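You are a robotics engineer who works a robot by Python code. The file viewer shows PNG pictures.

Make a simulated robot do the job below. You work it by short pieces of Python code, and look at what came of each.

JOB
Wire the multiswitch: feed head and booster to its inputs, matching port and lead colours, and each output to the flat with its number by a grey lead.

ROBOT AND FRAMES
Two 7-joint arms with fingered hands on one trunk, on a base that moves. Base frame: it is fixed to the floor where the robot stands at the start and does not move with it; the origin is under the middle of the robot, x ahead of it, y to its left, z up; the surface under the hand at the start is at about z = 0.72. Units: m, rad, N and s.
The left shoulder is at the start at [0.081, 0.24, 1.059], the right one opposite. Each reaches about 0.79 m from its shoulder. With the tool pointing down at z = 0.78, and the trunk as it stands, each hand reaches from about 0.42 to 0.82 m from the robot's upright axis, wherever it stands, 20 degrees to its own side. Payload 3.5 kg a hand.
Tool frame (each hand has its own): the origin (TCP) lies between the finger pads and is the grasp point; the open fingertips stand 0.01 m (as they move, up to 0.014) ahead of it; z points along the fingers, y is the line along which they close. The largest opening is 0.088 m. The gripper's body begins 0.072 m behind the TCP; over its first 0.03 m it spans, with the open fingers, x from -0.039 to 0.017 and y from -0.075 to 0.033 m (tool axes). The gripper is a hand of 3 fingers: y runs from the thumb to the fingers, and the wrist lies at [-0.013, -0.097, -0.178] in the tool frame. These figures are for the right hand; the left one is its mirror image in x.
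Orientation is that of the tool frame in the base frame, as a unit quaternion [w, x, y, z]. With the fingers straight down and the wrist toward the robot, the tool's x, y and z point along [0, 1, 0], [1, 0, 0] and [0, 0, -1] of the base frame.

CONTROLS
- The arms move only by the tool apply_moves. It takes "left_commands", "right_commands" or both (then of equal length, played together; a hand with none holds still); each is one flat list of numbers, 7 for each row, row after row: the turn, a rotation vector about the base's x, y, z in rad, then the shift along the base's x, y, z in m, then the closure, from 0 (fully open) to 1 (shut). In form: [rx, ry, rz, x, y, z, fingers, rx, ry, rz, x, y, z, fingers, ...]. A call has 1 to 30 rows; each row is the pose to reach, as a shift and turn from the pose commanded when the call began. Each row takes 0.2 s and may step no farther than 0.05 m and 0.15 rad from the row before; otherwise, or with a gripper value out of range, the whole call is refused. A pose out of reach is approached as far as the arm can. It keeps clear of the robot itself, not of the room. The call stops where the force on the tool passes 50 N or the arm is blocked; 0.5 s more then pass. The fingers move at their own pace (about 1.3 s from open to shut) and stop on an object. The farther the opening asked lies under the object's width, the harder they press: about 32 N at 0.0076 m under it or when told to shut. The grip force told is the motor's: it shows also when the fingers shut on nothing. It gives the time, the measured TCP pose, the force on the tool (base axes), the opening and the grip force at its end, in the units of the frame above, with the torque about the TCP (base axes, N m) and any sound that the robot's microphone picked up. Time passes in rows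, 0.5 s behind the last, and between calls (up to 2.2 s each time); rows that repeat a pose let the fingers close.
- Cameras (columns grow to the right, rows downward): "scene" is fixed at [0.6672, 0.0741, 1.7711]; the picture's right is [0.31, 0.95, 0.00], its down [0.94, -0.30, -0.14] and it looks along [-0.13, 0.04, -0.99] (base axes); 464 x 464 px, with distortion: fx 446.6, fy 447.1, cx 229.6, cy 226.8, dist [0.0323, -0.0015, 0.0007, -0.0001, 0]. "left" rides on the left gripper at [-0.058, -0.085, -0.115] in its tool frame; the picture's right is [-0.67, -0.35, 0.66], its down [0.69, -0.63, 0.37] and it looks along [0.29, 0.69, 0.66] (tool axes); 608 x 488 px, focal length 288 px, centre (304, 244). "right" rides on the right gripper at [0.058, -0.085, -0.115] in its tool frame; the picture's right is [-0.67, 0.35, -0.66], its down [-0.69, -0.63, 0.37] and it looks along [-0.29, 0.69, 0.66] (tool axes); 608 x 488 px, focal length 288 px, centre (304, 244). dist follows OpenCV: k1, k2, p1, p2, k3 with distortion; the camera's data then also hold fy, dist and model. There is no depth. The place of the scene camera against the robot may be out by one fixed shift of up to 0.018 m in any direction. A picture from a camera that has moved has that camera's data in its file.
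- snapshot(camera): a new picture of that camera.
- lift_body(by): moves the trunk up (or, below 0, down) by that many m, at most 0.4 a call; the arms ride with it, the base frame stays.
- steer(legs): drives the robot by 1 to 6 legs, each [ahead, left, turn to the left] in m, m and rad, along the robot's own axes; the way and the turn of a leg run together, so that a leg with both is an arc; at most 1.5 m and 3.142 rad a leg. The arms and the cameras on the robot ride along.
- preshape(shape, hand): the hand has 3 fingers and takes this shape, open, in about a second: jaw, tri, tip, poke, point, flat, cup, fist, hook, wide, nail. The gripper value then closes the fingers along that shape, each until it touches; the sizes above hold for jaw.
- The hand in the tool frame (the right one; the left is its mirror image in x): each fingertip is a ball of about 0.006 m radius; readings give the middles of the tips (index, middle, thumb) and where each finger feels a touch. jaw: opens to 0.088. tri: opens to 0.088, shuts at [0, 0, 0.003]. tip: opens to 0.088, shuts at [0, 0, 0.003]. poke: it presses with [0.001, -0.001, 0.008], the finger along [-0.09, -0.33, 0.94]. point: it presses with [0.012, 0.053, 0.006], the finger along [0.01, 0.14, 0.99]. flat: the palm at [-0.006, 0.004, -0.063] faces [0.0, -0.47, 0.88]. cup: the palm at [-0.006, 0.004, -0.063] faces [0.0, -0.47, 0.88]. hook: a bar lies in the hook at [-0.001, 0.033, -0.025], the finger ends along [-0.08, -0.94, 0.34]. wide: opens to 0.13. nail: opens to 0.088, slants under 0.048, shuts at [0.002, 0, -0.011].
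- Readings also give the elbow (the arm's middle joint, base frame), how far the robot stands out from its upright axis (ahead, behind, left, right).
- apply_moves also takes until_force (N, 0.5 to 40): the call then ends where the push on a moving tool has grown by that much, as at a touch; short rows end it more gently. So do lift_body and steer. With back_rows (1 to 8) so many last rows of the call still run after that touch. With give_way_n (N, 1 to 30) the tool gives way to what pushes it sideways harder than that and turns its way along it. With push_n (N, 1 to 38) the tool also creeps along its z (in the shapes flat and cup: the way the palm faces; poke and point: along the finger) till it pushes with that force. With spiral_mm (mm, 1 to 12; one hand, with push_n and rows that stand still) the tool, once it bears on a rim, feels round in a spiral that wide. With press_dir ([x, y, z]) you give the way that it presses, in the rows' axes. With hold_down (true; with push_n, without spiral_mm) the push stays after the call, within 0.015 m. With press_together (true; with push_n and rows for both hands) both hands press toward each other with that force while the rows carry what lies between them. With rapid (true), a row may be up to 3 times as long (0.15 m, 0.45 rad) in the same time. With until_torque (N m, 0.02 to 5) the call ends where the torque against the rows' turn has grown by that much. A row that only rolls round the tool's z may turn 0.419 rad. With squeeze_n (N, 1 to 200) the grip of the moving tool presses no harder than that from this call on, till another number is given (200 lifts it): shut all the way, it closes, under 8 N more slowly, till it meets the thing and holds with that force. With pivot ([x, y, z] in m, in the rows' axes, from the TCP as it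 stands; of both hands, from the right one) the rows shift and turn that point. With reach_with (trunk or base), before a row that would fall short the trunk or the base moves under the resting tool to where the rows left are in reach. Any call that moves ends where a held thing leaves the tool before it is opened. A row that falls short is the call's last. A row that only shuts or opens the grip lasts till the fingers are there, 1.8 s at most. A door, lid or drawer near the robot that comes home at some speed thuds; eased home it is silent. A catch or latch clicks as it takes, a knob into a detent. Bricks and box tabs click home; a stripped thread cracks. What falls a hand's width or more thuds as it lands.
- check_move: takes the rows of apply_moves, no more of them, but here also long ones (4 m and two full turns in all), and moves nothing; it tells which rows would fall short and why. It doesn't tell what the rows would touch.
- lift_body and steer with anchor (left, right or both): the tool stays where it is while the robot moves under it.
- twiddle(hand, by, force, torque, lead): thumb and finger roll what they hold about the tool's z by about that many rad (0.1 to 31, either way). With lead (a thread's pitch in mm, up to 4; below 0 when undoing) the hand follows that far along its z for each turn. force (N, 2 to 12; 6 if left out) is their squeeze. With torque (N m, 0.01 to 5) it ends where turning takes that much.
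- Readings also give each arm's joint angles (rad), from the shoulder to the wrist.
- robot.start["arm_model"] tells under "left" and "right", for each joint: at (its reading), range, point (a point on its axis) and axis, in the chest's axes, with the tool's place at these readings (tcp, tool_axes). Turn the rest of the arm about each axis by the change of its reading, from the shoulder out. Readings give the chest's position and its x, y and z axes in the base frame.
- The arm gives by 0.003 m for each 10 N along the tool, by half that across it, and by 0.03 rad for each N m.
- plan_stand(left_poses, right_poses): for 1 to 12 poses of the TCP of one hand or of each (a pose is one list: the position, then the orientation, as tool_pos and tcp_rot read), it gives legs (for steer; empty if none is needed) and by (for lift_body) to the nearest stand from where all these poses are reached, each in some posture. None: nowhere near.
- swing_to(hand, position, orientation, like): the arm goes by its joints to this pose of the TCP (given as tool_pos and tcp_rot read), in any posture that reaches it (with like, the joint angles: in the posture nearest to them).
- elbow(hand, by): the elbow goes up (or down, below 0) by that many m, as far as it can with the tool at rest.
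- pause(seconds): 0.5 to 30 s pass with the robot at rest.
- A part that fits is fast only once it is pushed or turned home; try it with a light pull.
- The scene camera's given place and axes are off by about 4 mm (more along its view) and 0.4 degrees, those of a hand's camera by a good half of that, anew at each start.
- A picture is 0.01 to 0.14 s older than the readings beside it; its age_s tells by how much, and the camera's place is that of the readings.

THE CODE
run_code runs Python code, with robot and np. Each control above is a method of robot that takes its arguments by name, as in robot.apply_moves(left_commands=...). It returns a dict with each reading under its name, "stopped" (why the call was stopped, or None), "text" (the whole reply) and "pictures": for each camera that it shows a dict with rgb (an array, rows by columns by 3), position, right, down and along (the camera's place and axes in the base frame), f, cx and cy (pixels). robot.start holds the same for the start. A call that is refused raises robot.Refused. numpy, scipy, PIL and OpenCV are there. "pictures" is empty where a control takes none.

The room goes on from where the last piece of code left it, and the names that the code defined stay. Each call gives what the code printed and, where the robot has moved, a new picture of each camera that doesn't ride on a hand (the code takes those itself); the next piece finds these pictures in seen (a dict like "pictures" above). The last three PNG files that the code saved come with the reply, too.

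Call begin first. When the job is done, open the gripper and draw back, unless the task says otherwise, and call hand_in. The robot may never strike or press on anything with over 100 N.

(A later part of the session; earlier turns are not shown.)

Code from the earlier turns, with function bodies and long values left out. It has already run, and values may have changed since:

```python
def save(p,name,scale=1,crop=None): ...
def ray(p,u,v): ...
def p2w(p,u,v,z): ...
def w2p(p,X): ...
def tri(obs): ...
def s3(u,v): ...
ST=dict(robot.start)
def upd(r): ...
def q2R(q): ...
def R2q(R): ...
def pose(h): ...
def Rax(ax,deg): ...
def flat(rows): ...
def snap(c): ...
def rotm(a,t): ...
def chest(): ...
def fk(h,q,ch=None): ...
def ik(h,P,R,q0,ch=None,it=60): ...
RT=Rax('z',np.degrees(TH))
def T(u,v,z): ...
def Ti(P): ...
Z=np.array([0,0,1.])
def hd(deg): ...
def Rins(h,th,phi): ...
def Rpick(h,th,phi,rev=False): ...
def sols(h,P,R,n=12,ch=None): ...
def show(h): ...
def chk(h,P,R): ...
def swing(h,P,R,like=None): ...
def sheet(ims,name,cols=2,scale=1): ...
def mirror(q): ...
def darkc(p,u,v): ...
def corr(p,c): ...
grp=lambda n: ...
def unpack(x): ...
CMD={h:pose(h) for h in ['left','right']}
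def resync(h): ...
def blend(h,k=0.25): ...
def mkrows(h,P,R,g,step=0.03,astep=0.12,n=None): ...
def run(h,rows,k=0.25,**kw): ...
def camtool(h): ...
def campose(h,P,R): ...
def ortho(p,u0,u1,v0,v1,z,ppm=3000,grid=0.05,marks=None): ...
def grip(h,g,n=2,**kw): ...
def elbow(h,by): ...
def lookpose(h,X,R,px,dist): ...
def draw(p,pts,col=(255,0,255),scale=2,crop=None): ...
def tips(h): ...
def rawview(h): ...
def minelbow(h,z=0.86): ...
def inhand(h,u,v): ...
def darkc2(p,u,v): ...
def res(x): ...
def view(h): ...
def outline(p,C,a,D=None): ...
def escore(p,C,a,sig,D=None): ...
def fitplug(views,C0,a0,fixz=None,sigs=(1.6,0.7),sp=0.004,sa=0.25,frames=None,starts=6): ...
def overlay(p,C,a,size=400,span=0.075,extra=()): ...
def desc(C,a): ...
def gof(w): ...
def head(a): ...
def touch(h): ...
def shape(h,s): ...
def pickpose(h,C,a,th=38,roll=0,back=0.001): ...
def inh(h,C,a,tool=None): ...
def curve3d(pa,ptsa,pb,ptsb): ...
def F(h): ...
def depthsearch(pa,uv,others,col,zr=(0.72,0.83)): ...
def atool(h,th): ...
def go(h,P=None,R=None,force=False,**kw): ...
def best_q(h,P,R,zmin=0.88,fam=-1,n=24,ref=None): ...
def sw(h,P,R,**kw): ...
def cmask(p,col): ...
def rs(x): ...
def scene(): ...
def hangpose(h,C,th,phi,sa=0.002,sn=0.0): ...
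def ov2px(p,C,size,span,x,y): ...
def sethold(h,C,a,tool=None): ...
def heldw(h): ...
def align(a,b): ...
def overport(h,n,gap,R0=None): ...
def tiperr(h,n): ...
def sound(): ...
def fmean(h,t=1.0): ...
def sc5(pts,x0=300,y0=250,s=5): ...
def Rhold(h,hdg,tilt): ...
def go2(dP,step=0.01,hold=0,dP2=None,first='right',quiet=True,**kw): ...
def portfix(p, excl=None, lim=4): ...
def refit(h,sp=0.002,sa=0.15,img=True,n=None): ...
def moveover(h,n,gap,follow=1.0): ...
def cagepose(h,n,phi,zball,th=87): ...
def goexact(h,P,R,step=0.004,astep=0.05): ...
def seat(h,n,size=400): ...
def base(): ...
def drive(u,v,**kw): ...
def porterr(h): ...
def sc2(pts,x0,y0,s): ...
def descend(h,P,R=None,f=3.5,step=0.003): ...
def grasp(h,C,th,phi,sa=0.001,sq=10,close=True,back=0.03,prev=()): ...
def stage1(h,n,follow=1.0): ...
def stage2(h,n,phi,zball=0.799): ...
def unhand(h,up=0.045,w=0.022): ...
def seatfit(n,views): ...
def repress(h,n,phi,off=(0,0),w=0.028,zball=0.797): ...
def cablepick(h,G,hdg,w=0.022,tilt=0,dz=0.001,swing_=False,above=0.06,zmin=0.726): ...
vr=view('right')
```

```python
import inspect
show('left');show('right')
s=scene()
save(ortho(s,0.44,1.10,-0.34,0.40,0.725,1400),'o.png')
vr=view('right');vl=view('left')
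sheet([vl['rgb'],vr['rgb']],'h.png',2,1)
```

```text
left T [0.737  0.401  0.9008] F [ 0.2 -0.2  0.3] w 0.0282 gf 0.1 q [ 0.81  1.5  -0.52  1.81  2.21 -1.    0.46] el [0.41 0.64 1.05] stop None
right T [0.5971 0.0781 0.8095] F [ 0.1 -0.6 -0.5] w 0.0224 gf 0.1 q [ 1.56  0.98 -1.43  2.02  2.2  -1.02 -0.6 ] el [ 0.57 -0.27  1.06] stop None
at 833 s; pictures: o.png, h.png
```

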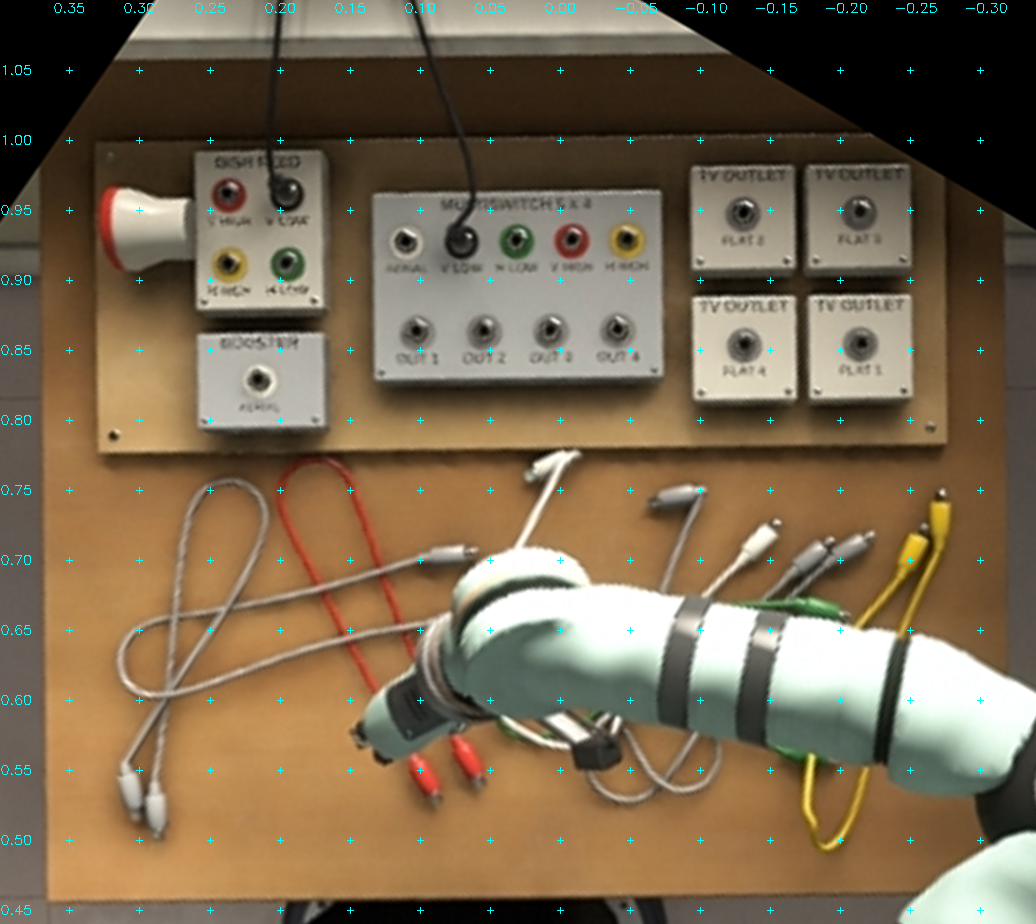

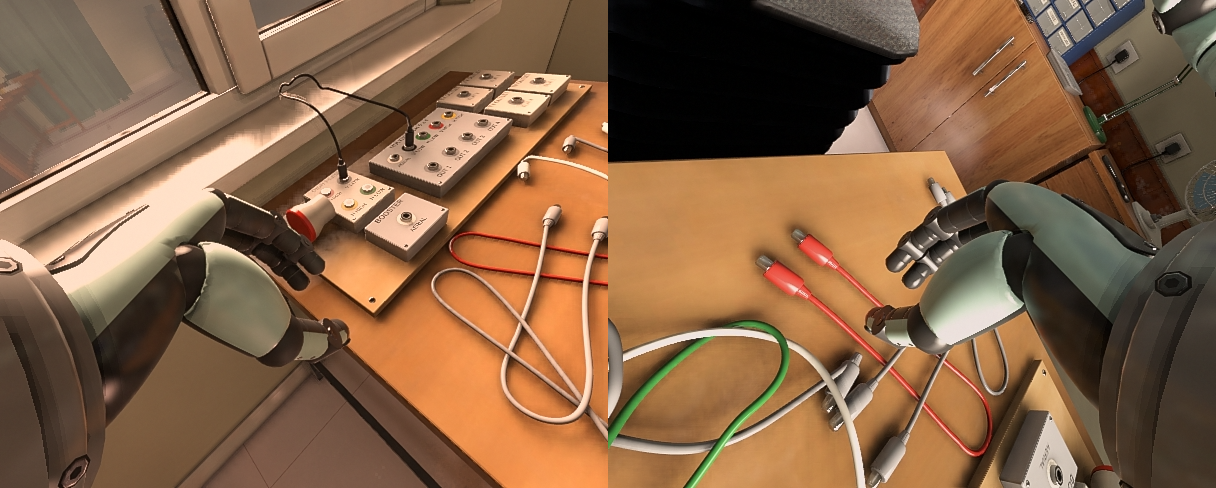

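```python
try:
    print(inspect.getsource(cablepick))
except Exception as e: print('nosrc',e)
import dis
def brief(f):
    out=[]
    for i in dis.get_instructions(f):
        if i.opname.startswith(('LOAD_GLOBAL','LOAD_CONST','LOAD_FAST','STORE_FAST','LOAD_ATTR','LOAD_METHOD','KW_NAMES','BINARY_OP','COMPARE_OP','LOAD_DEREF')):
            s=i.argrepr.replace('NULL + ','').replace('NULL|self + ','')
            if i.opname.startswith('STORE'): s='=>'+s+';'
            out.append(s)
        elif i.opname.startswith('CALL'): out.append('()')
        elif i.opname=='POP_TOP': out.append(';')
    return ' '.join(out)
for f in (cablepick,grasp,moveover,stage1,stage2,unhand): print(f.__name__,':',brief(f),'\n')
```

```text
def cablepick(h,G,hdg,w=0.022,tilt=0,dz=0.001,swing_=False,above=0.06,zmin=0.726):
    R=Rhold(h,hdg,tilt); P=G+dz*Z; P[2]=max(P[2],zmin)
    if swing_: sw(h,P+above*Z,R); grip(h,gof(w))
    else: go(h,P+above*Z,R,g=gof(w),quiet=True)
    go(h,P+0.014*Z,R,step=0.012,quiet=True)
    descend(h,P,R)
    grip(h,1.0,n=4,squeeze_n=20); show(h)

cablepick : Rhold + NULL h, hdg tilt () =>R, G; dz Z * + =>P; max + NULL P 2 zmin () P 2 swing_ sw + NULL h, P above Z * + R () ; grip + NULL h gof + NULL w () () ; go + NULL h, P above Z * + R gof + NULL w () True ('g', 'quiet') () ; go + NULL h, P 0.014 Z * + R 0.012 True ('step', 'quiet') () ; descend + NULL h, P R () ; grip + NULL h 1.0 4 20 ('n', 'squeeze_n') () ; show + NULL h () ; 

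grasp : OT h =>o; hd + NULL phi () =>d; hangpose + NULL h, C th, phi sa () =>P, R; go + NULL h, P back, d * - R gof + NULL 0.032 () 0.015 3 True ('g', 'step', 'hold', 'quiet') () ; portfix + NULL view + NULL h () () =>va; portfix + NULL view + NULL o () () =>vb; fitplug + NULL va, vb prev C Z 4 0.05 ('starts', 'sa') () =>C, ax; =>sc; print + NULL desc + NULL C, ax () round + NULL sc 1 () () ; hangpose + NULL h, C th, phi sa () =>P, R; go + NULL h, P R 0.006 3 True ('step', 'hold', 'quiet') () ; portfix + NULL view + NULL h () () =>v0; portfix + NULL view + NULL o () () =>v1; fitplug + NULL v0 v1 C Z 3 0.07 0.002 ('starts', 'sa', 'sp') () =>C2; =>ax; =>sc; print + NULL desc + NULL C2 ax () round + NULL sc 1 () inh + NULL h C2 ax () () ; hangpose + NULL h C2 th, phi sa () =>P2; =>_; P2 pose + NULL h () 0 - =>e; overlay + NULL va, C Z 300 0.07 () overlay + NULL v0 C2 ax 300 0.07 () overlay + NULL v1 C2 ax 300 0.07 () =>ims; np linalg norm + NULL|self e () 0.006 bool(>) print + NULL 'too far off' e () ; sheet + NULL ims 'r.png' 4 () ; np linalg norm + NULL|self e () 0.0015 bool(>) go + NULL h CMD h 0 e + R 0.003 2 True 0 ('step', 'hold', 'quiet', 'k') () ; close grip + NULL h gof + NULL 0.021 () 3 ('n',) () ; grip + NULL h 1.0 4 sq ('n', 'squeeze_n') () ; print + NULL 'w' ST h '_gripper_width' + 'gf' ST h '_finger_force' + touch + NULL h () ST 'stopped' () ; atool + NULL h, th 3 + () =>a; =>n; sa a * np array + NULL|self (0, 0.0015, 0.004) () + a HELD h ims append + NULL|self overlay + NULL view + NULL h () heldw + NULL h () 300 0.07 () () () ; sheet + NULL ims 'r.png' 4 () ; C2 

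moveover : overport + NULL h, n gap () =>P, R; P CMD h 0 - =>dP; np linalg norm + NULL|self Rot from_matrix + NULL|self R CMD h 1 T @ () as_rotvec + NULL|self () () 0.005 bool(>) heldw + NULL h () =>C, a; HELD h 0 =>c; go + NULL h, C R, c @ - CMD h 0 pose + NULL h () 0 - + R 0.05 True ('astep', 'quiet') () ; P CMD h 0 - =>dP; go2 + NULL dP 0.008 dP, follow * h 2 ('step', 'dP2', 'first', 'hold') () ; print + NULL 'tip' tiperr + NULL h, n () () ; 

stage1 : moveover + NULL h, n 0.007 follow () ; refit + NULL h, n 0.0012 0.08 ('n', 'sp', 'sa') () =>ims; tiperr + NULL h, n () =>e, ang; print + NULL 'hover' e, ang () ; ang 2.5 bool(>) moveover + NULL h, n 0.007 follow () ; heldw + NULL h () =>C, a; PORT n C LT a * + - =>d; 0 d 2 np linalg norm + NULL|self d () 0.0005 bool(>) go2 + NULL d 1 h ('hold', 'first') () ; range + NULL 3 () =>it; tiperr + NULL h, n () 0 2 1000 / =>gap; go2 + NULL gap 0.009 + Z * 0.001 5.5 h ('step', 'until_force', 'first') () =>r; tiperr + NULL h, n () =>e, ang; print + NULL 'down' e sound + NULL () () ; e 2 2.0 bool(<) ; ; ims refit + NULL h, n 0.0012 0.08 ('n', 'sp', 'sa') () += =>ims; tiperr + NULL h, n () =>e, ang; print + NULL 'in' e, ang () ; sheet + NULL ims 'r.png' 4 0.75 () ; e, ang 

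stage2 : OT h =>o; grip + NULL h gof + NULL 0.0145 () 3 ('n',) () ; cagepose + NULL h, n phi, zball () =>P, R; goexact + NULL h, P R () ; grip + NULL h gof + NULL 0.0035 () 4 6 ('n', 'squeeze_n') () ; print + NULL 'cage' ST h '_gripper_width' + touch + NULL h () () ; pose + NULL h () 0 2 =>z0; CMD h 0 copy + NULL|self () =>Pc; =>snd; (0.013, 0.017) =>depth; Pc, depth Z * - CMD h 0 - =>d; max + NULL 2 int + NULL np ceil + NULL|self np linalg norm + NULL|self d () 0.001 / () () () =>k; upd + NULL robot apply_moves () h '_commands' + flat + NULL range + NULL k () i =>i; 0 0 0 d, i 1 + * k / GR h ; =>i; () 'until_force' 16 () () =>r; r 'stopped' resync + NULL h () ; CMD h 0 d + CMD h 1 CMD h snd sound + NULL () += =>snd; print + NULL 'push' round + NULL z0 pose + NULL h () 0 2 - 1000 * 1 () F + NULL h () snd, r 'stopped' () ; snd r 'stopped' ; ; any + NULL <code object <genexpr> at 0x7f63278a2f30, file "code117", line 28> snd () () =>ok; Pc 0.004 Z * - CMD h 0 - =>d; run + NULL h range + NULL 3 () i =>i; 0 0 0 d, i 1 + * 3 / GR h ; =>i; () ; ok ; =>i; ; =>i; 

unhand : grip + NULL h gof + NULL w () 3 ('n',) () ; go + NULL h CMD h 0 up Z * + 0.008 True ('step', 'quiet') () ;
at 833 s; pictures: none, as the robot has not moved
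```

```python
G=T(0.587,0.080,0.7265)
R=Rhold('right',27,0)
go('right',G+0.03*Z,R,step=0.012,quiet=True,hold=2)
v=view('right')
save(draw(v,[G,T(0.576,0.074,0.7275),T(0.563,0.106,0.7275)],scale=3,crop=(130,200,400,450)),'a.png')
print(tips('right'))
```

```text
[array([0.5385, 0.2156, 0.755 ]), array([0.55  , 0.2233, 0.7532]), array([0.5661, 0.1929, 0.7545])]
at 835 s; pictures: scene, a.png
```

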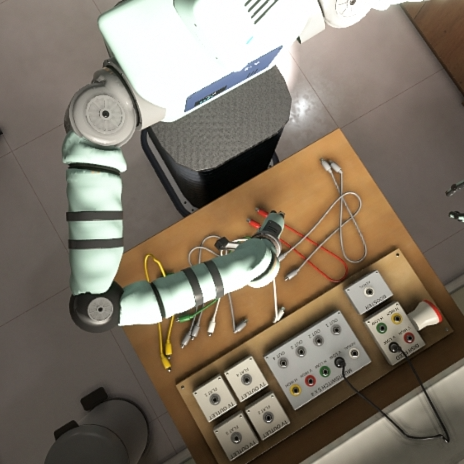

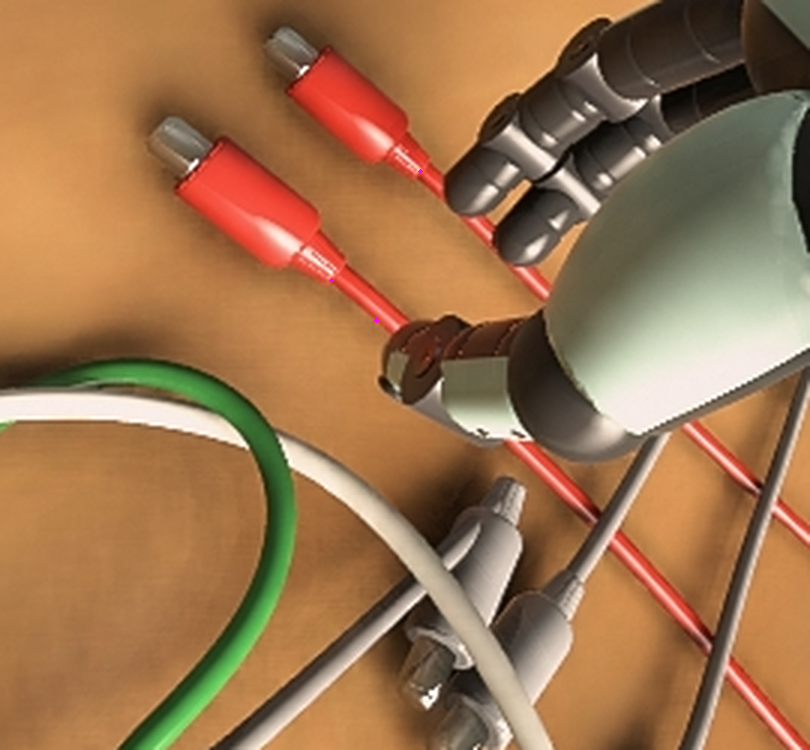

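```python
G=T(0.586,0.0797,0.7265)
go('right',G+0.012*Z,R,step=0.008,quiet=True)
print(descend('right',G+0.0005*Z,R)); show('right'); print([Ti(t) for t in tips('right')])
grip('right',1.0,n=4,squeeze_n=20); show('right'); print(touch('right'))
v0=view('right')
go('right',CMD['right'][0]+0.03*Z,step=0.006,quiet=True); show('right'); print(touch('right'))
v1=view('right')
sheet([v0['rgb'][200:450,150:450],v1['rgb'][200:450,150:450]],'a.png',2,2)
```

```text
right T [0.5857 0.0802 0.7286] F [-0.7 -0.5  0.6] w 0.023 gf 0.1 q [ 1.4   0.89 -1.48  1.94  2.01 -0.93 -0.66] el [ 0.57 -0.26  1.  ] stop stopped in row 4 (right hand): the force on the tool changed by as much as was asked; the commanded pose now lies on the row's line, as far along as the tool got
True
right T [0.5857 0.0802 0.7286] F [-0.7 -0.5  0.6] w 0.023 gf 0.1 q [ 1.4   0.89 -1.48  1.94  2.01 -0.93 -0.66] el [ 0.57 -0.26  1.  ] stop stopped in row 4 (right hand): the force on the tool changed by as much as was asked; the commanded pose now lies on the row's line, as far along as the tool got
[array([0.5712, 0.0928, 0.7269]), array([0.5841, 0.0978, 0.7252]), array([0.5932, 0.0646, 0.7264])]
right T [0.5855 0.0806 0.7309] F [0.1 1.5 4.6] w 0.0 gf 10.9 q [ 1.4   0.89 -1.48  1.95  2.01 -0.93 -0.66] el [ 0.57 -0.26  1.01] stop None
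[-, [-0.01, 0.003, 0.0098], [0.0029, -0.0144, 0.0113]]
right T [0.5854 0.0795 0.7607] F [0.6 0.2 0. ] w 0.0 gf 20.0 q [ 1.45  0.92 -1.46  2.    2.06 -0.96 -0.62] el [ 0.57 -0.27  1.02] stop None
None
at 841 s; pictures: scene, a.png
```

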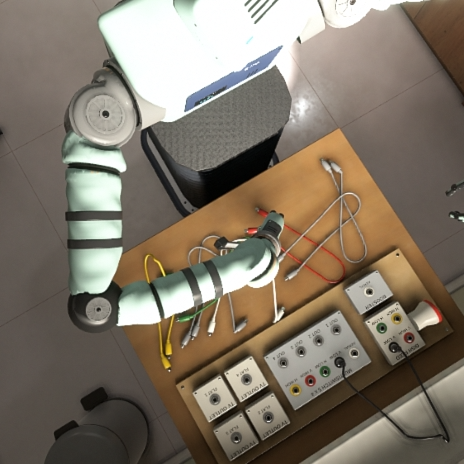

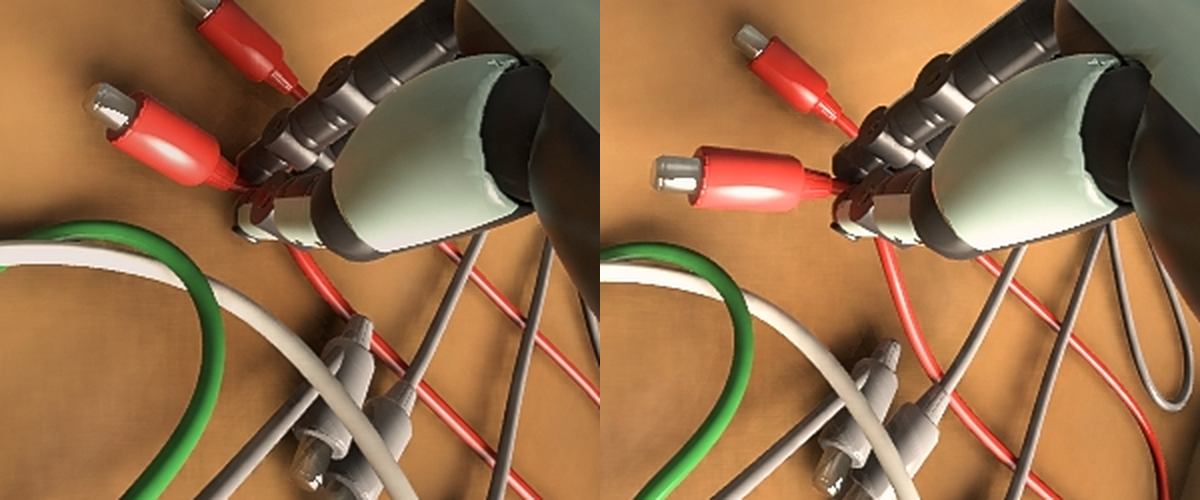

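```python
go('right',T(0.60,0.04,0.84),step=0.012,quiet=True,until_force=5); show('right')
go('right',T(0.62,-0.02,0.89),step=0.012,quiet=True,until_force=5); show('right')
vr=view('right');vl=view('left')
sheet([vl['rgb'],vr['rgb']],'h.png',2,1)
save(ortho(scene(),0.44,1.10,-0.34,0.40,0.725,1200),'o.png')
```

```text
right T [0.5994 0.04   0.8409] F [-0.6 -0.5 -0.2] w 0.0 gf 19.8 q [ 1.56  1.12 -1.35  2.07  2.34 -1.13 -0.65] el [ 0.55 -0.3   1.07] stop None
right T [ 0.6194 -0.0187  0.8897] F [1.  0.9 0.5] w 0.0 gf 19.9 q [ 1.58  1.3  -1.29  2.03  2.59 -1.32 -0.77] el [ 0.51 -0.34  1.1 ] stop None
at 849 s; pictures: scene, h.png, o.png
```

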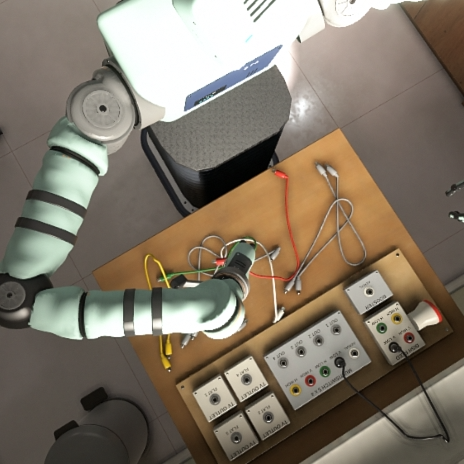

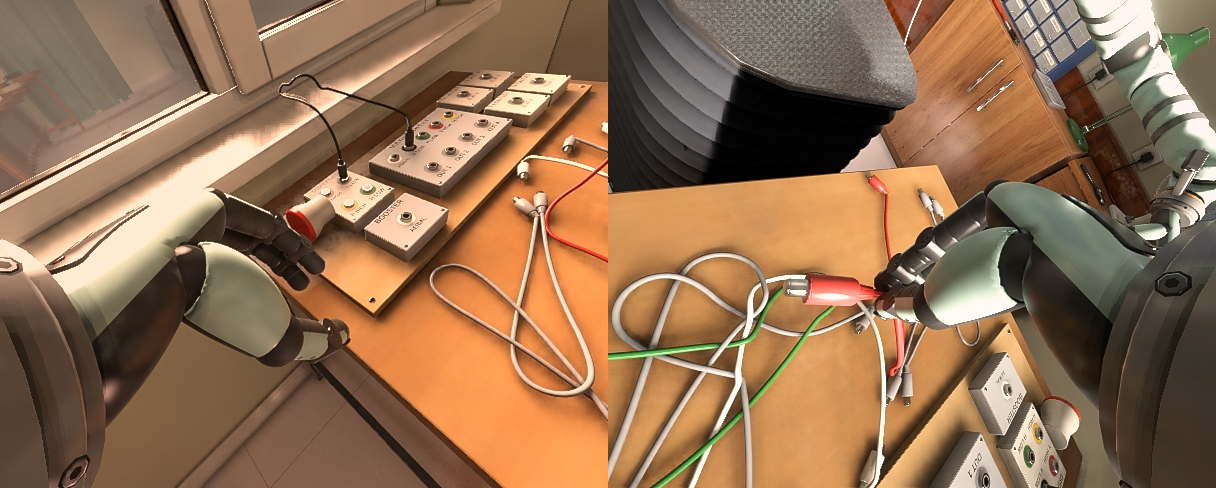

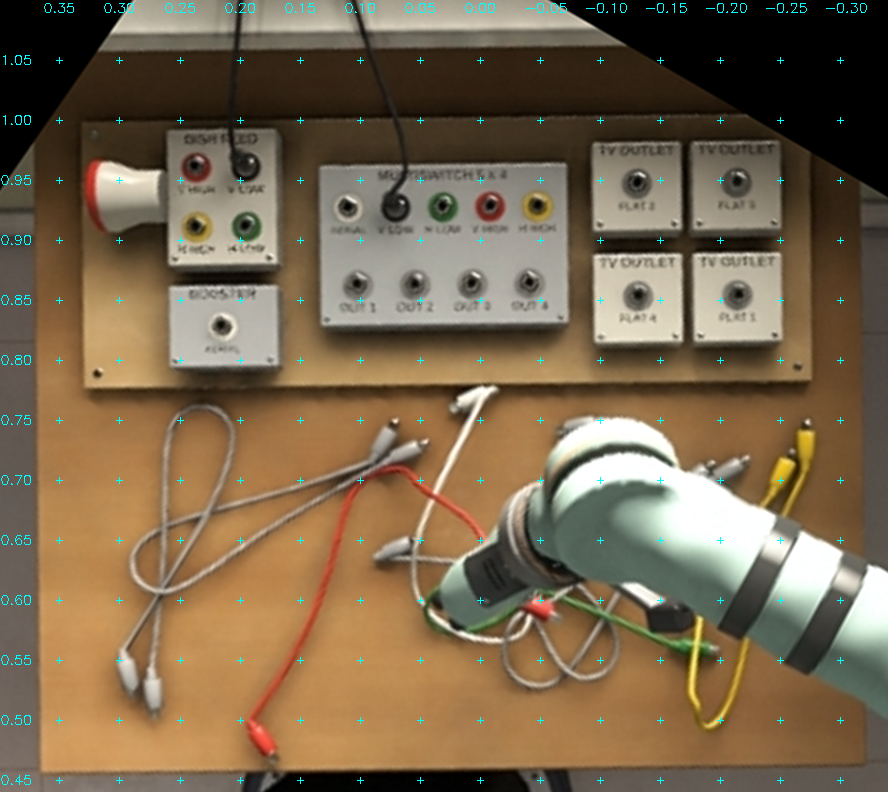

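```python
RL=Rins('left',55,-110)
P=T(0.66,0.24,0.87)
print(chk('left',P,RL)); b=best_q('left',P,RL); print(b)
```

```text
every row is in reach
(np.float64(0.2878305450111922), np.float64(0.2878305450111922), array([ 0.6451,  0.9732, -0.3227,  2.2254,  1.5725, -1.3127,  1.201 ]), array([0.4346, 0.5848, 0.9072]))
at 849 s; pictures: scene
```

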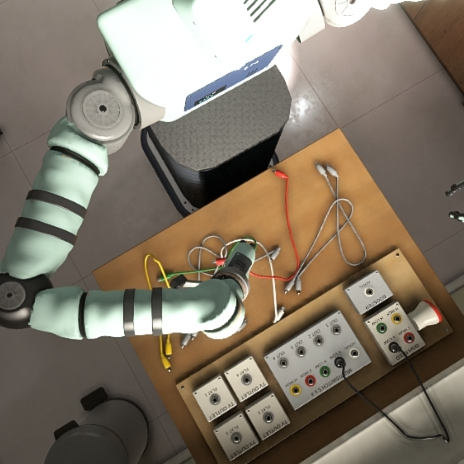

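```python
go('left',P,RL,quiet=False,hold=2)
vl=view('left');vr=view('right');s=scene()
sheet([vl['rgb'],vr['rgb']],'h.png',2,1)
save(s,'s.png',3,(180,140,400,340))
```

```text
left T [0.6596 0.2389 0.8719] F [ 0.5 -0.1  0. ] w 0.0282 gf 0.0 q [ 0.91  1.3  -0.73  2.26  1.48 -0.88  1.25] el [0.45 0.62 1.01] stop None
at 852 s; pictures: scene, h.png, s.png
```

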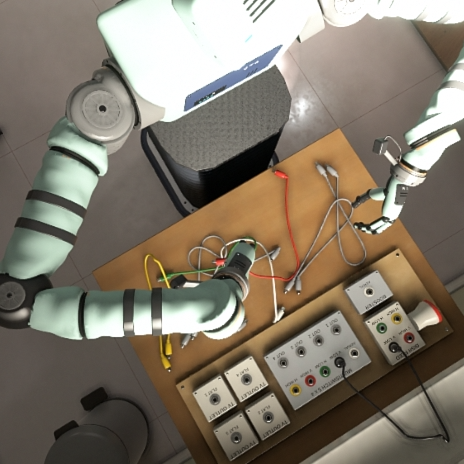

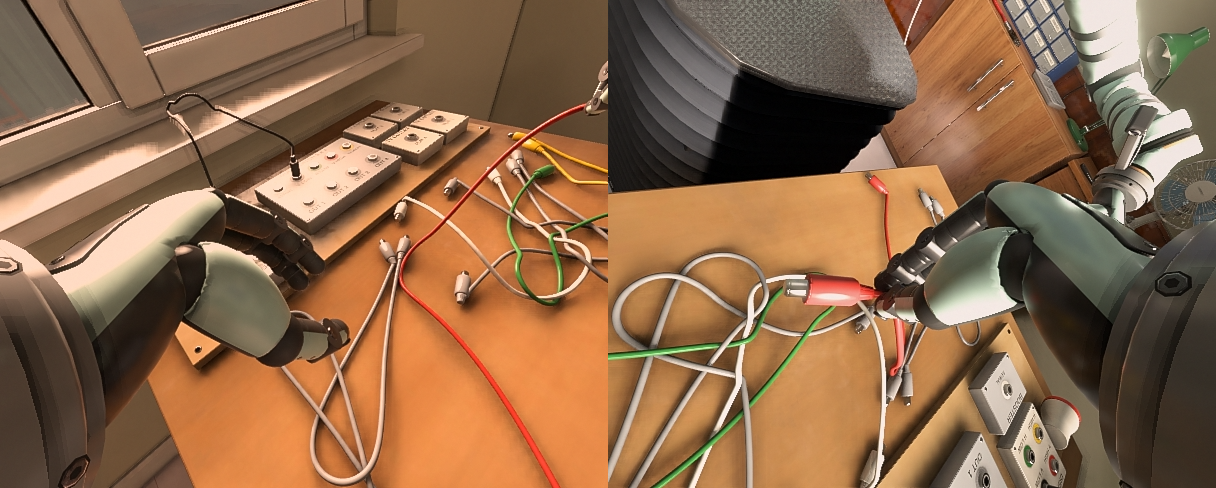

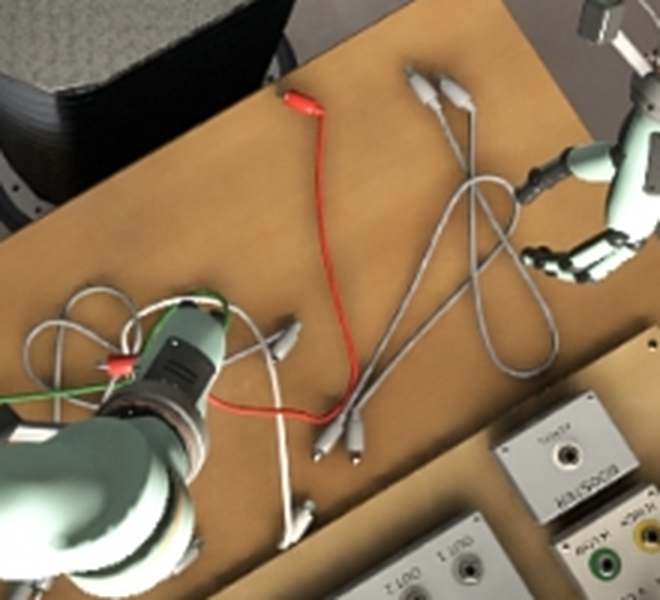

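```python
pa=[(580,108),(550,121),(520,144),(490,170),(465,196),(440,224),(415,244),(402,268),(405,288),(430,312),(470,355)]
pb=sc2([(190,392),(212,402),(240,410),(280,413),(320,419),(343,405),(356,375),(348,330),(330,280),(320,200)],180,140,3)
cv=curve3d(vl,pa,s,pb)
L=np.r_[0,np.cumsum(np.linalg.norm(np.diff([pose('right')[0]]+cv,axis=0),axis=1))]; print(L)
```

```text
[0.6176 0.0933 0.9262] [[-1.3, -0.1], [-0.2, -0.2]]
[ 0.6489 -0.0167  0.8704] [[0.3, -0.0], [0.0, 0.1]]
[ 0.6609 -0.0053  0.8518] [[-0.2, -0.1], [-0.1, -0.0]]
[0.6726 0.0088 0.8284] [[0.2, 0.0], [0.0, 0.1]]
[0.6563 0.0956 0.8572] [[-0.1, -0.0], [-0.0, 0.0]]
[0.693  0.0411 0.7702] [[0.2, 0.0], [0.0, 0.1]]
[0.707  0.0619 0.7458] [[-0.1, -0.0], [-0.0, 0.0]]
[0.7081 0.0808 0.7183] [[0.0, -0.0], [-0.0, 0.0]]
[0.685  0.108  0.7273] [[0.1, 0.0], [0.0, 0.1]]
[0.6803 0.0354 0.5958] [[-0.1, -0.1], [-0.1, -0.0]]
[0.6009 0.1335 0.7341] [[0.7, 0.4], [0.1, 0.2]]
[0.     0.1181 0.2453 0.2702 0.2999 0.3928 0.5018 0.5368 0.5702 0.607  0.7573 0.9445]
at 852 s; pictures: none, as the robot has not moved
```

```python
go('right',CMD['right'][0]+T(0.01,0.0,0.035),step=0.012,quiet=True,hold=3)
vl0=view('left'); s=scene()
RL=Rins('left',48,-115)
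G=T(0.697,0.047,0.795)
P=G-0.05*RL[:,2]
print(chk('left',P,RL))
go('left',P,RL,g=gof(0.03),hold=2)
vl=view('left');vr=view('right')
sheet([draw(vl0,[G],scale=1),draw(vl,[G],scale=1)],'h.png',2,1)
save(draw(s,[G],scale=3,crop=(180,140,400,340)),'s.png')
```

```text
every row is in reach
left T [0.7131 0.0743 0.8324] F [ 0.3 -0.1  0.4] w 0.0299 gf 0.1 q [ 1.12  0.71 -0.92  1.83  1.32 -0.91  1.27] el [0.54 0.49 0.93] stop None
at 855 s; pictures: scene, h.png, s.png
```

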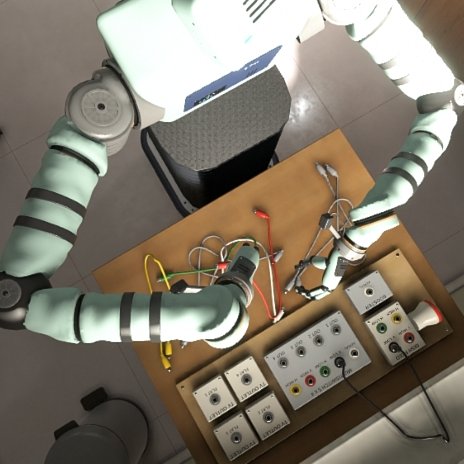

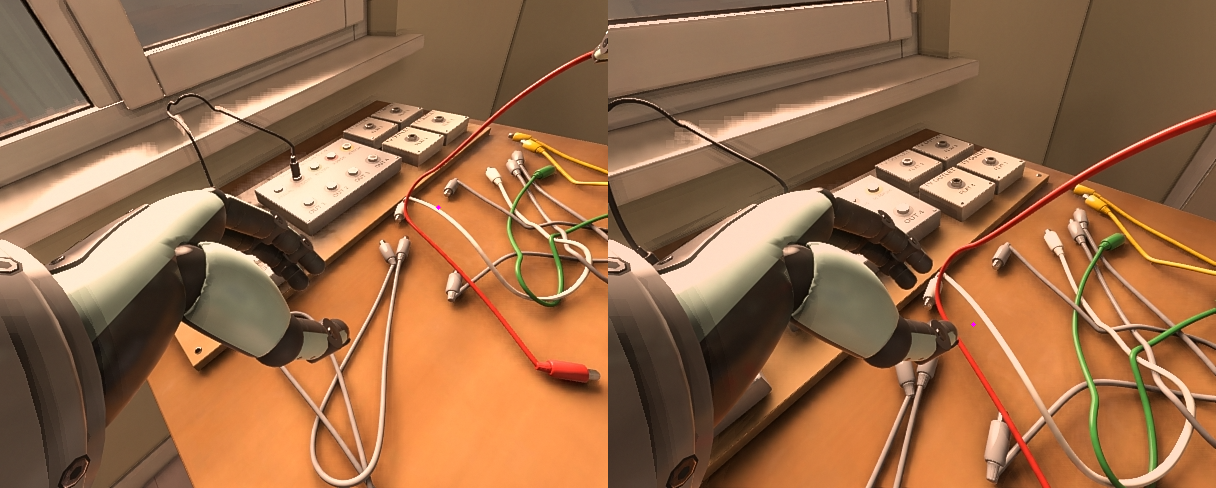

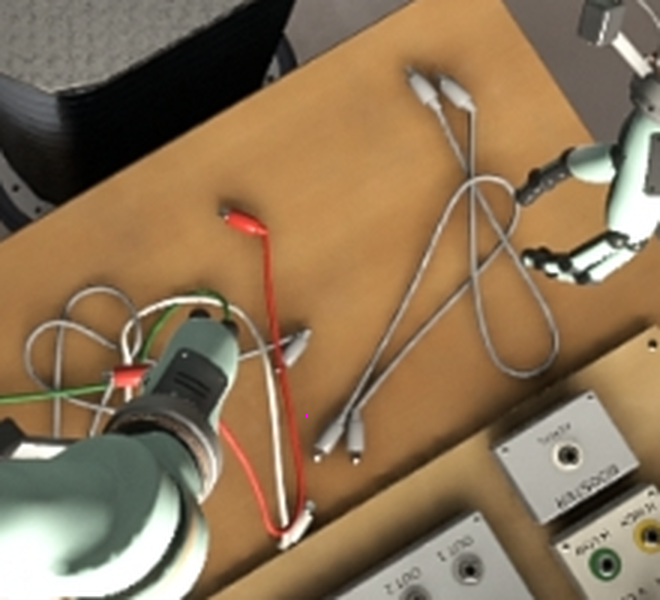

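```python
pa=[(590,55),(560,68),(530,89),(500,112),(470,140),(445,162),(422,180),(409,198),(410,222),(435,248),(470,287),(510,333)]
pb=sc2([(195,385),(223,428),(240,460),(258,500),(272,528),(288,530),(300,505),(297,450),(285,380),(273,300),(267,240)],180,140,3)
cv=curve3d(vl0,pa,s,pb)
print()
for uv in pa:
    X,c=depthsearch(vl0,uv,[vl,s],'r',zr=(0.72,0.93)); print(uv,Ti(X),round(c,2))
```

```text
[0.6321 0.045  0.9346] [[-0.1, 0.1], [-0.0, 0.0]]
[0.644  0.0413 0.9261] [[0.4, 0.1], [0.1, 0.1]]
[ 0.6721 -0.0159  0.8922] [[-0.2, 0.0], [-0.1, -0.0]]
[ 0.6886 -0.0151  0.8707] [[-0.1, 0.0], [-0.0, 0.0]]
[ 0.7082 -0.0147  0.8388] [[-0.3, 0.0], [-0.1, -0.0]]
[0.7096 0.0261 0.833 ] [[0.0, 0.0], [-0.0, 0.0]]
[ 0.754  -0.0147  0.7725] [[-0.2, -0.0], [-0.1, -0.0]]
[ 0.764  -0.0062  0.7443] [[-0.0, 0.0], [-0.0, 0.0]]
[ 0.7599 -0.0105  0.6996] [[0.1, 0.1], [0.1, 0.1]]
[0.6917 0.0447 0.7355] [[-0.1, -0.0], [-0.0, 0.0]]
[ 0.6535 -0.0024  0.6462] [[-0.1, -0.0], [-0.0, -0.0]]
[0.5884 0.0889 0.7296] [[0.0, 0.0], [-0.0, 0.1]]

(590, 55) [0.6353 0.0278 0.93  ] 9.45
(560, 68) [0.6447 0.0393 0.9255] 2.54
(530, 89) [ 0.6713 -0.0136  0.893 ] 8.39
(500, 112) [ 0.6879 -0.0132  0.8715] 8.55
(470, 140) [ 0.7094 -0.0182  0.837 ] 8.92
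(445, 162) [ 0.7328 -0.0226  0.8015] 8.5
(422, 180) [ 0.7542 -0.0155  0.772 ] 2.46
(409, 198) [0.7514 0.0145 0.7625] -0.04
(410, 222) [0.7438 0.0174 0.728 ] 3.3
(435, 248) [0.6948 0.0375 0.7275] 8.76
(470, 287) [0.6386 0.0622 0.726 ] -0.68
(510, 333) [0.5885 0.082  0.72  ] 13.0
at 855 s; pictures: none, as the robot has not moved
```

```python
upd(robot.pause(seconds=1.0))
vl=view('left');vr=view('right');s=scene()
save(vl,'a.png',2,(250,60,608,488)); save(s,'s.png',4,(210,200,350,350)); save(vr,'b.png',2,(150,150,450,488))
```

```text
at 856 s; pictures: scene, a.png, s.png, b.png
```

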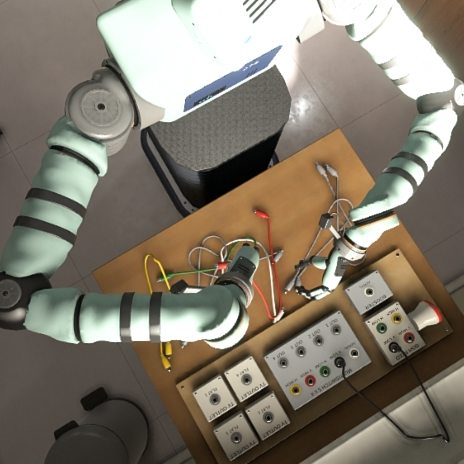

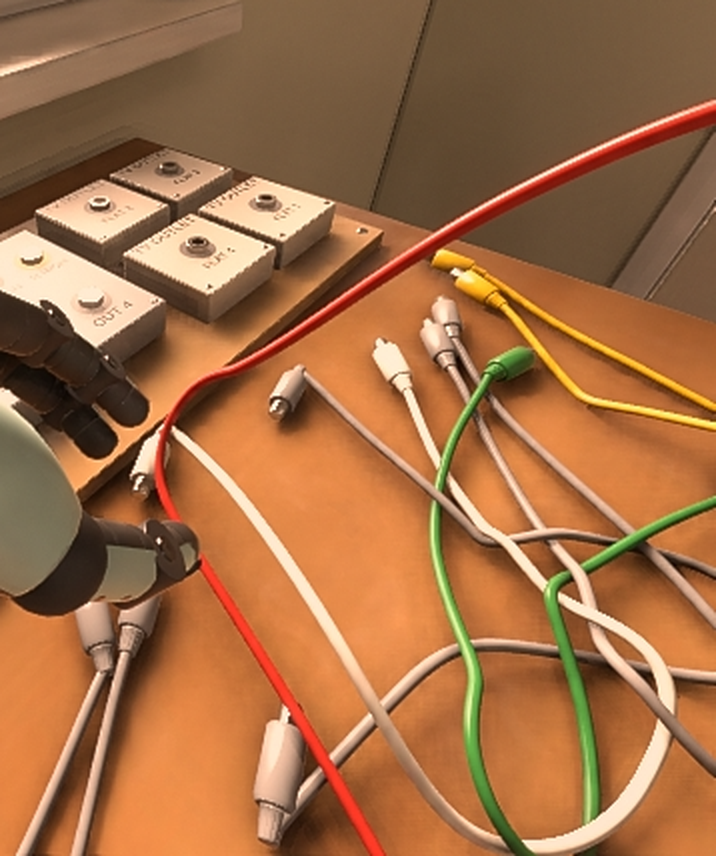

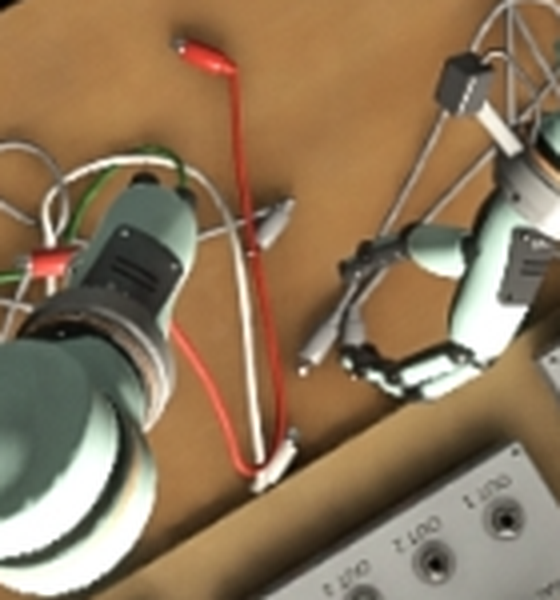

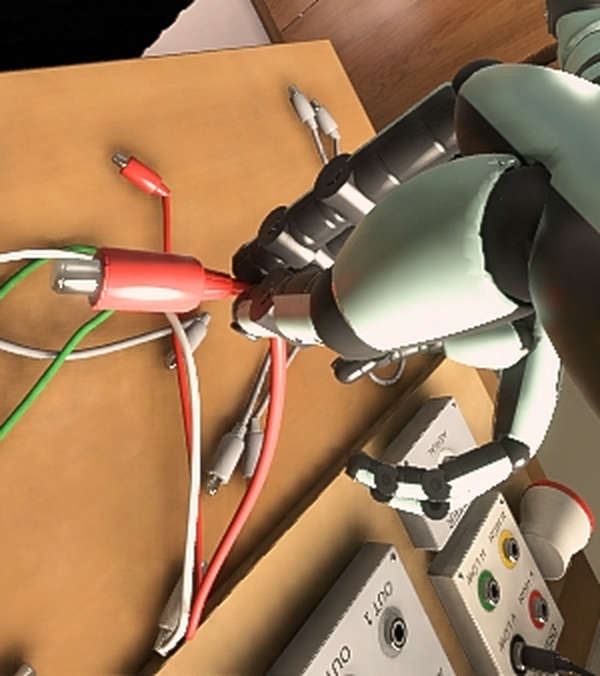

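```python
pa=sc2([(700,118),(600,157),(500,203),(420,250),(350,295),(290,338),(235,369),(195,387),(170,420),(160,470)],250,60,2)
pb=sc2([(165,312),(175,328),(200,365),(220,410),(235,455),(248,472),(268,465),(280,430)],210,200,4)
pc=sc2([(278,340),(278,400),(268,455),(250,505),(222,560),(203,605),(192,640)],150,150,2)
cv=curve3d(vl,pa,s,pb); print(); cw=curve3d(vl,pa,vr,pc)
L=np.cumsum(np.linalg.norm(np.diff([pose('right')[0]]+cw,axis=0),axis=1)); print(L)
```

```text
[ 0.6568 -0.0176  0.913 ] [[-19.0, -3.3], [-1.6, -2.6]]
[ 0.6625 -0.017   0.9027] [[-0.6, -0.1], [-0.1, -0.1]]
[ 0.676  -0.0156  0.8884] [[-0.4, -0.1], [-0.1, -0.0]]
[ 0.6888 -0.0138  0.8712] [[-0.3, -0.1], [-0.1, -0.0]]
[ 0.703  -0.0131  0.85  ] [[-0.0, 0.0], [-0.0, 0.0]]
[ 0.7191 -0.0133  0.8237] [[-0.3, -0.1], [-0.1, -0.0]]
[ 0.7402 -0.0154  0.7941] [[-0.1, -0.0], [-0.0, 0.0]]
[ 0.7586 -0.0147  0.7719] [[-0.1, -0.0], [-0.0, 0.0]]
[0.7527 0.0098 0.774 ] [[0.0, -0.0], [-0.0, 0.0]]
[ 0.7685 -0.004   0.712 ] [[-0.0, -0.0], [-0.0, 0.0]]

[ 0.6509 -0.0198  0.9124] [[0.2, 0.1], [0.1, 0.1]]
[ 0.6623 -0.0183  0.9023] [[0.1, 0.1], [0.1, 0.1]]
[ 0.6761 -0.0173  0.8876] [[0.1, 0.1], [0.1, 0.1]]
[ 0.6892 -0.0161  0.8699] [[0.1, 0.1], [0.0, 0.1]]
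[ 0.7038 -0.0154  0.8484] [[-0.0, -0.0], [-0.0, -0.0]]
[ 0.7187 -0.0129  0.8241] [[0.0, 0.0], [0.0, 0.0]]
[ 0.7388 -0.0134  0.7962] [[0.1, 0.0], [0.0, 0.0]]
[ 0.7583 -0.0144  0.7723] [[0.0, -0.0], [-0.0, -0.0]]
[ 0.7625 -0.0027  0.7566] [[-0.0, -0.0], [-0.0, -0.0]]
[0.7447 0.025  0.7613] [[0.0, -0.0], [-0.0, -0.0]]
[0.0244 0.0397 0.0598 0.0819 0.1079 0.1366 0.171  0.2018 0.2219 0.2551]
at 856 s; pictures: none, as the robot has not moved
```

```python
def rollto(R,c):
    z=R[:,2]; x=R[:,0]; cp=c-(c@z)*z; cp/=np.linalg.norm(cp); cp*=np.sign(cp@x)
    return np.array([cp,np.cross(z,cp),z]).T
c=T(-0.585,0,0.81)
G=T(0.729,-0.013,0.810)
RL=rollto(Rins('left',42,-118),c); print(np.round(RT.T@RL,2), c@RL)
P=G-0.035*RL[:,2]
print(chk('left',P,RL),chk('left',G,RL))
go('left',P,RL,g=gof(0.03),hold=2)
vl=view('left'); vr=view('right')
sheet([draw(vl,[G,G+0.02*c,G-0.02*c],scale=2,crop=(250,150,550,450)),draw(vr,[G,G+0.02*c,G-0.02*c],scale=2,crop=(150,188,450,488))],'h.png',2,1)
```

```text
[[ 0.75  0.57 -0.35]
 [ 0.24 -0.72 -0.66]
 [-0.62  0.41 -0.67]] [-0.9403  0.     -0.3379]
every row is in reach every row is in reach
left T [0.7445 0.0085 0.8336] F [ 0.7 -0.6  0.5] w 0.0299 gf 0.1 q [ 1.11  0.39 -0.74  1.31  2.05 -0.9  -0.09] el [0.55 0.4  0.89] stop None
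at 859 s; pictures: scene, h.png
```

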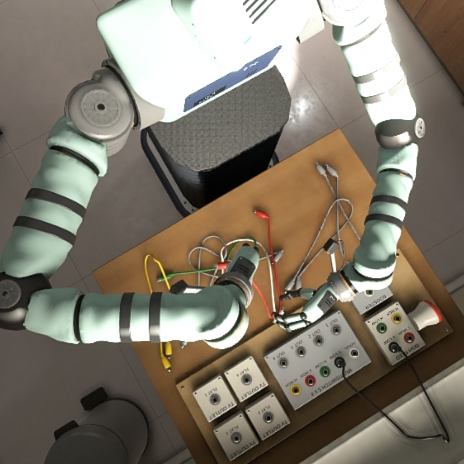

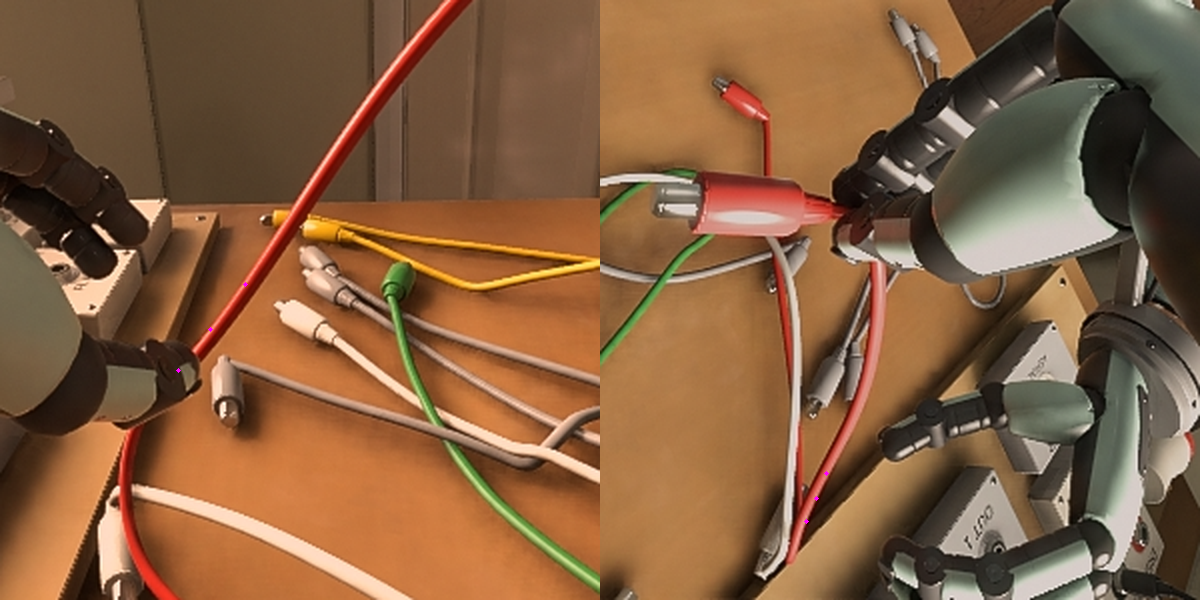

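```python
go('left',G+0.001*RL[:,2],RL,step=0.008,hold=1,quiet=True)
grip('left',1.0,n=4,squeeze_n=20); show('left'); print(touch('left'))
vl=view('left'); vr=view('right')
sheet([draw(vl,[],scale=2,crop=(250,150,550,450)),draw(vr,[],scale=2,crop=(150,188,450,488))],'h.png',2,1)
```

```text
left T [ 0.7302 -0.0138  0.8111] F [-0.4  0.4  1.1] w 0.0001 gf 19.8 q [ 1.07  0.32 -0.77  1.29  2.   -0.84 -0.13] el [0.54 0.38 0.87] stop None
None
at 862 s; pictures: scene, h.png
```

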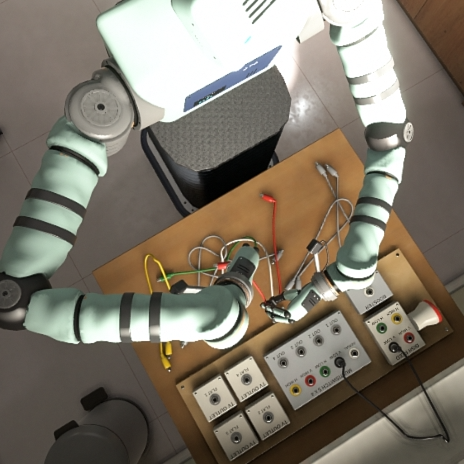

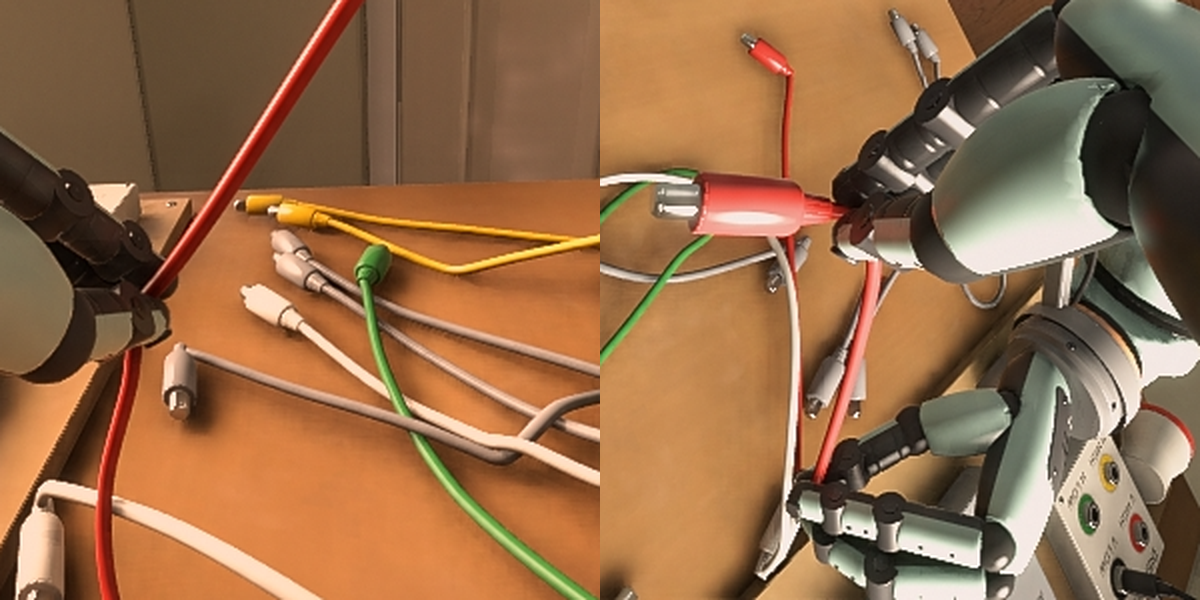

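```python
go2(T(-0.02,0.03,0.11),step=0.015,dP2=T(0.0,0.02,0.06),first='left',quiet=False)
grip('right',gof(0.03),n=3)
go('right',CMD['right'][0]+T(0.0,-0.02,0.04),step=0.015,quiet=True)
go('right',CMD['right'][0]+T(0.02,-0.14,-0.02),step=0.03,quiet=False,hold=2)
vl=view('left'); vr=view('right')
sheet([vl,vr],'h.png',2,1)
```

```text
left T [0.7097 0.0159 0.9202] F [0.7 0.2 0.6] w 0.0001 gf 19.9 q [ 1.19  0.55 -0.78  1.63  1.93 -0.83  0.27] el [0.57 0.44 0.92] stop None
REFUSED right hand would fall short: row 1, 2, 3, 4, 5, 6, 7, 8 (row 1: joint 5 at its end (1 is at the shoulder); short by 0.014 m and 0.017 rad; another posture of the arm reaches the last pose; with reach_with the robot looks for a place from which the rows are in reach)
Traceback (most recent call last):
  File "code144", line 4, in <module>
    go('right',CMD['right'][0]+T(0.02,-0.14,-0.02),step=0.03,quiet=False,hold=2)
    ~~^^^^^^^^^^^^^^^^^^^^^^^^^^^^^^^^^^^^^^^^^^^^^^^^^^^^^^^^^^^^^^^^^^^^^^^^^^
  File "code68", line 6, in go
    if 'every row' not in c: print('REFUSED',c); raise RuntimeError('short')
                                                 ^^^^^^^^^^^^^^^^^^^^^^^^^^^
RuntimeError: short
at 869 s; pictures: scene
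```

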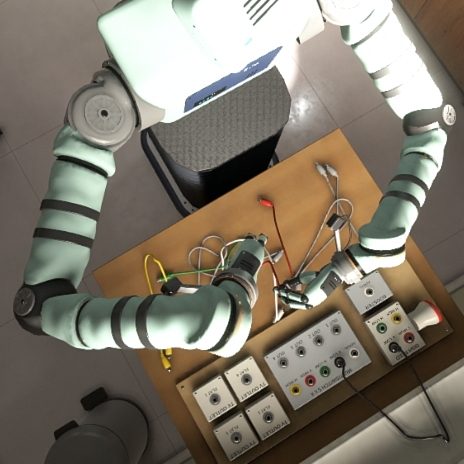

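```python
show('right')
RR=Rins('right',72,100)
for P in (T(0.70,-0.16,0.95),T(0.68,-0.16,1.0)):
    print(chk('right',P,RR)); print(best_q('right',P,RR))
vl=view('left'); vr=view('right')
sheet([vl,vr],'h.png',2,1)
```

```text
right T [ 0.6313 -0.0196  1.0257] F [-0.8 -0.7 -0.5] w 0.0311 gf 0.0 q [ 1.5   1.14 -0.67  1.88  2.86 -1.94 -0.21] el [ 0.54 -0.32  1.08] stop None
every row is in reach
(np.float64(0.4173185321213575), np.float64(0.4173185321213575), array([ 0.6291,  1.2097,  0.0781,  2.096 ,  1.8907, -1.702 ,  1.1605]), array([ 0.4146, -0.3858,  0.9686]))
every row is in reach
(np.float64(0.39241821495301465), np.float64(0.39241821495301465), array([ 0.6672,  1.3939,  0.1093,  2.1209,  2.0498, -1.6602,  1.2098]), array([ 0.4036, -0.4018,  1.0229]))
at 873 s; pictures: scene, h.png
```

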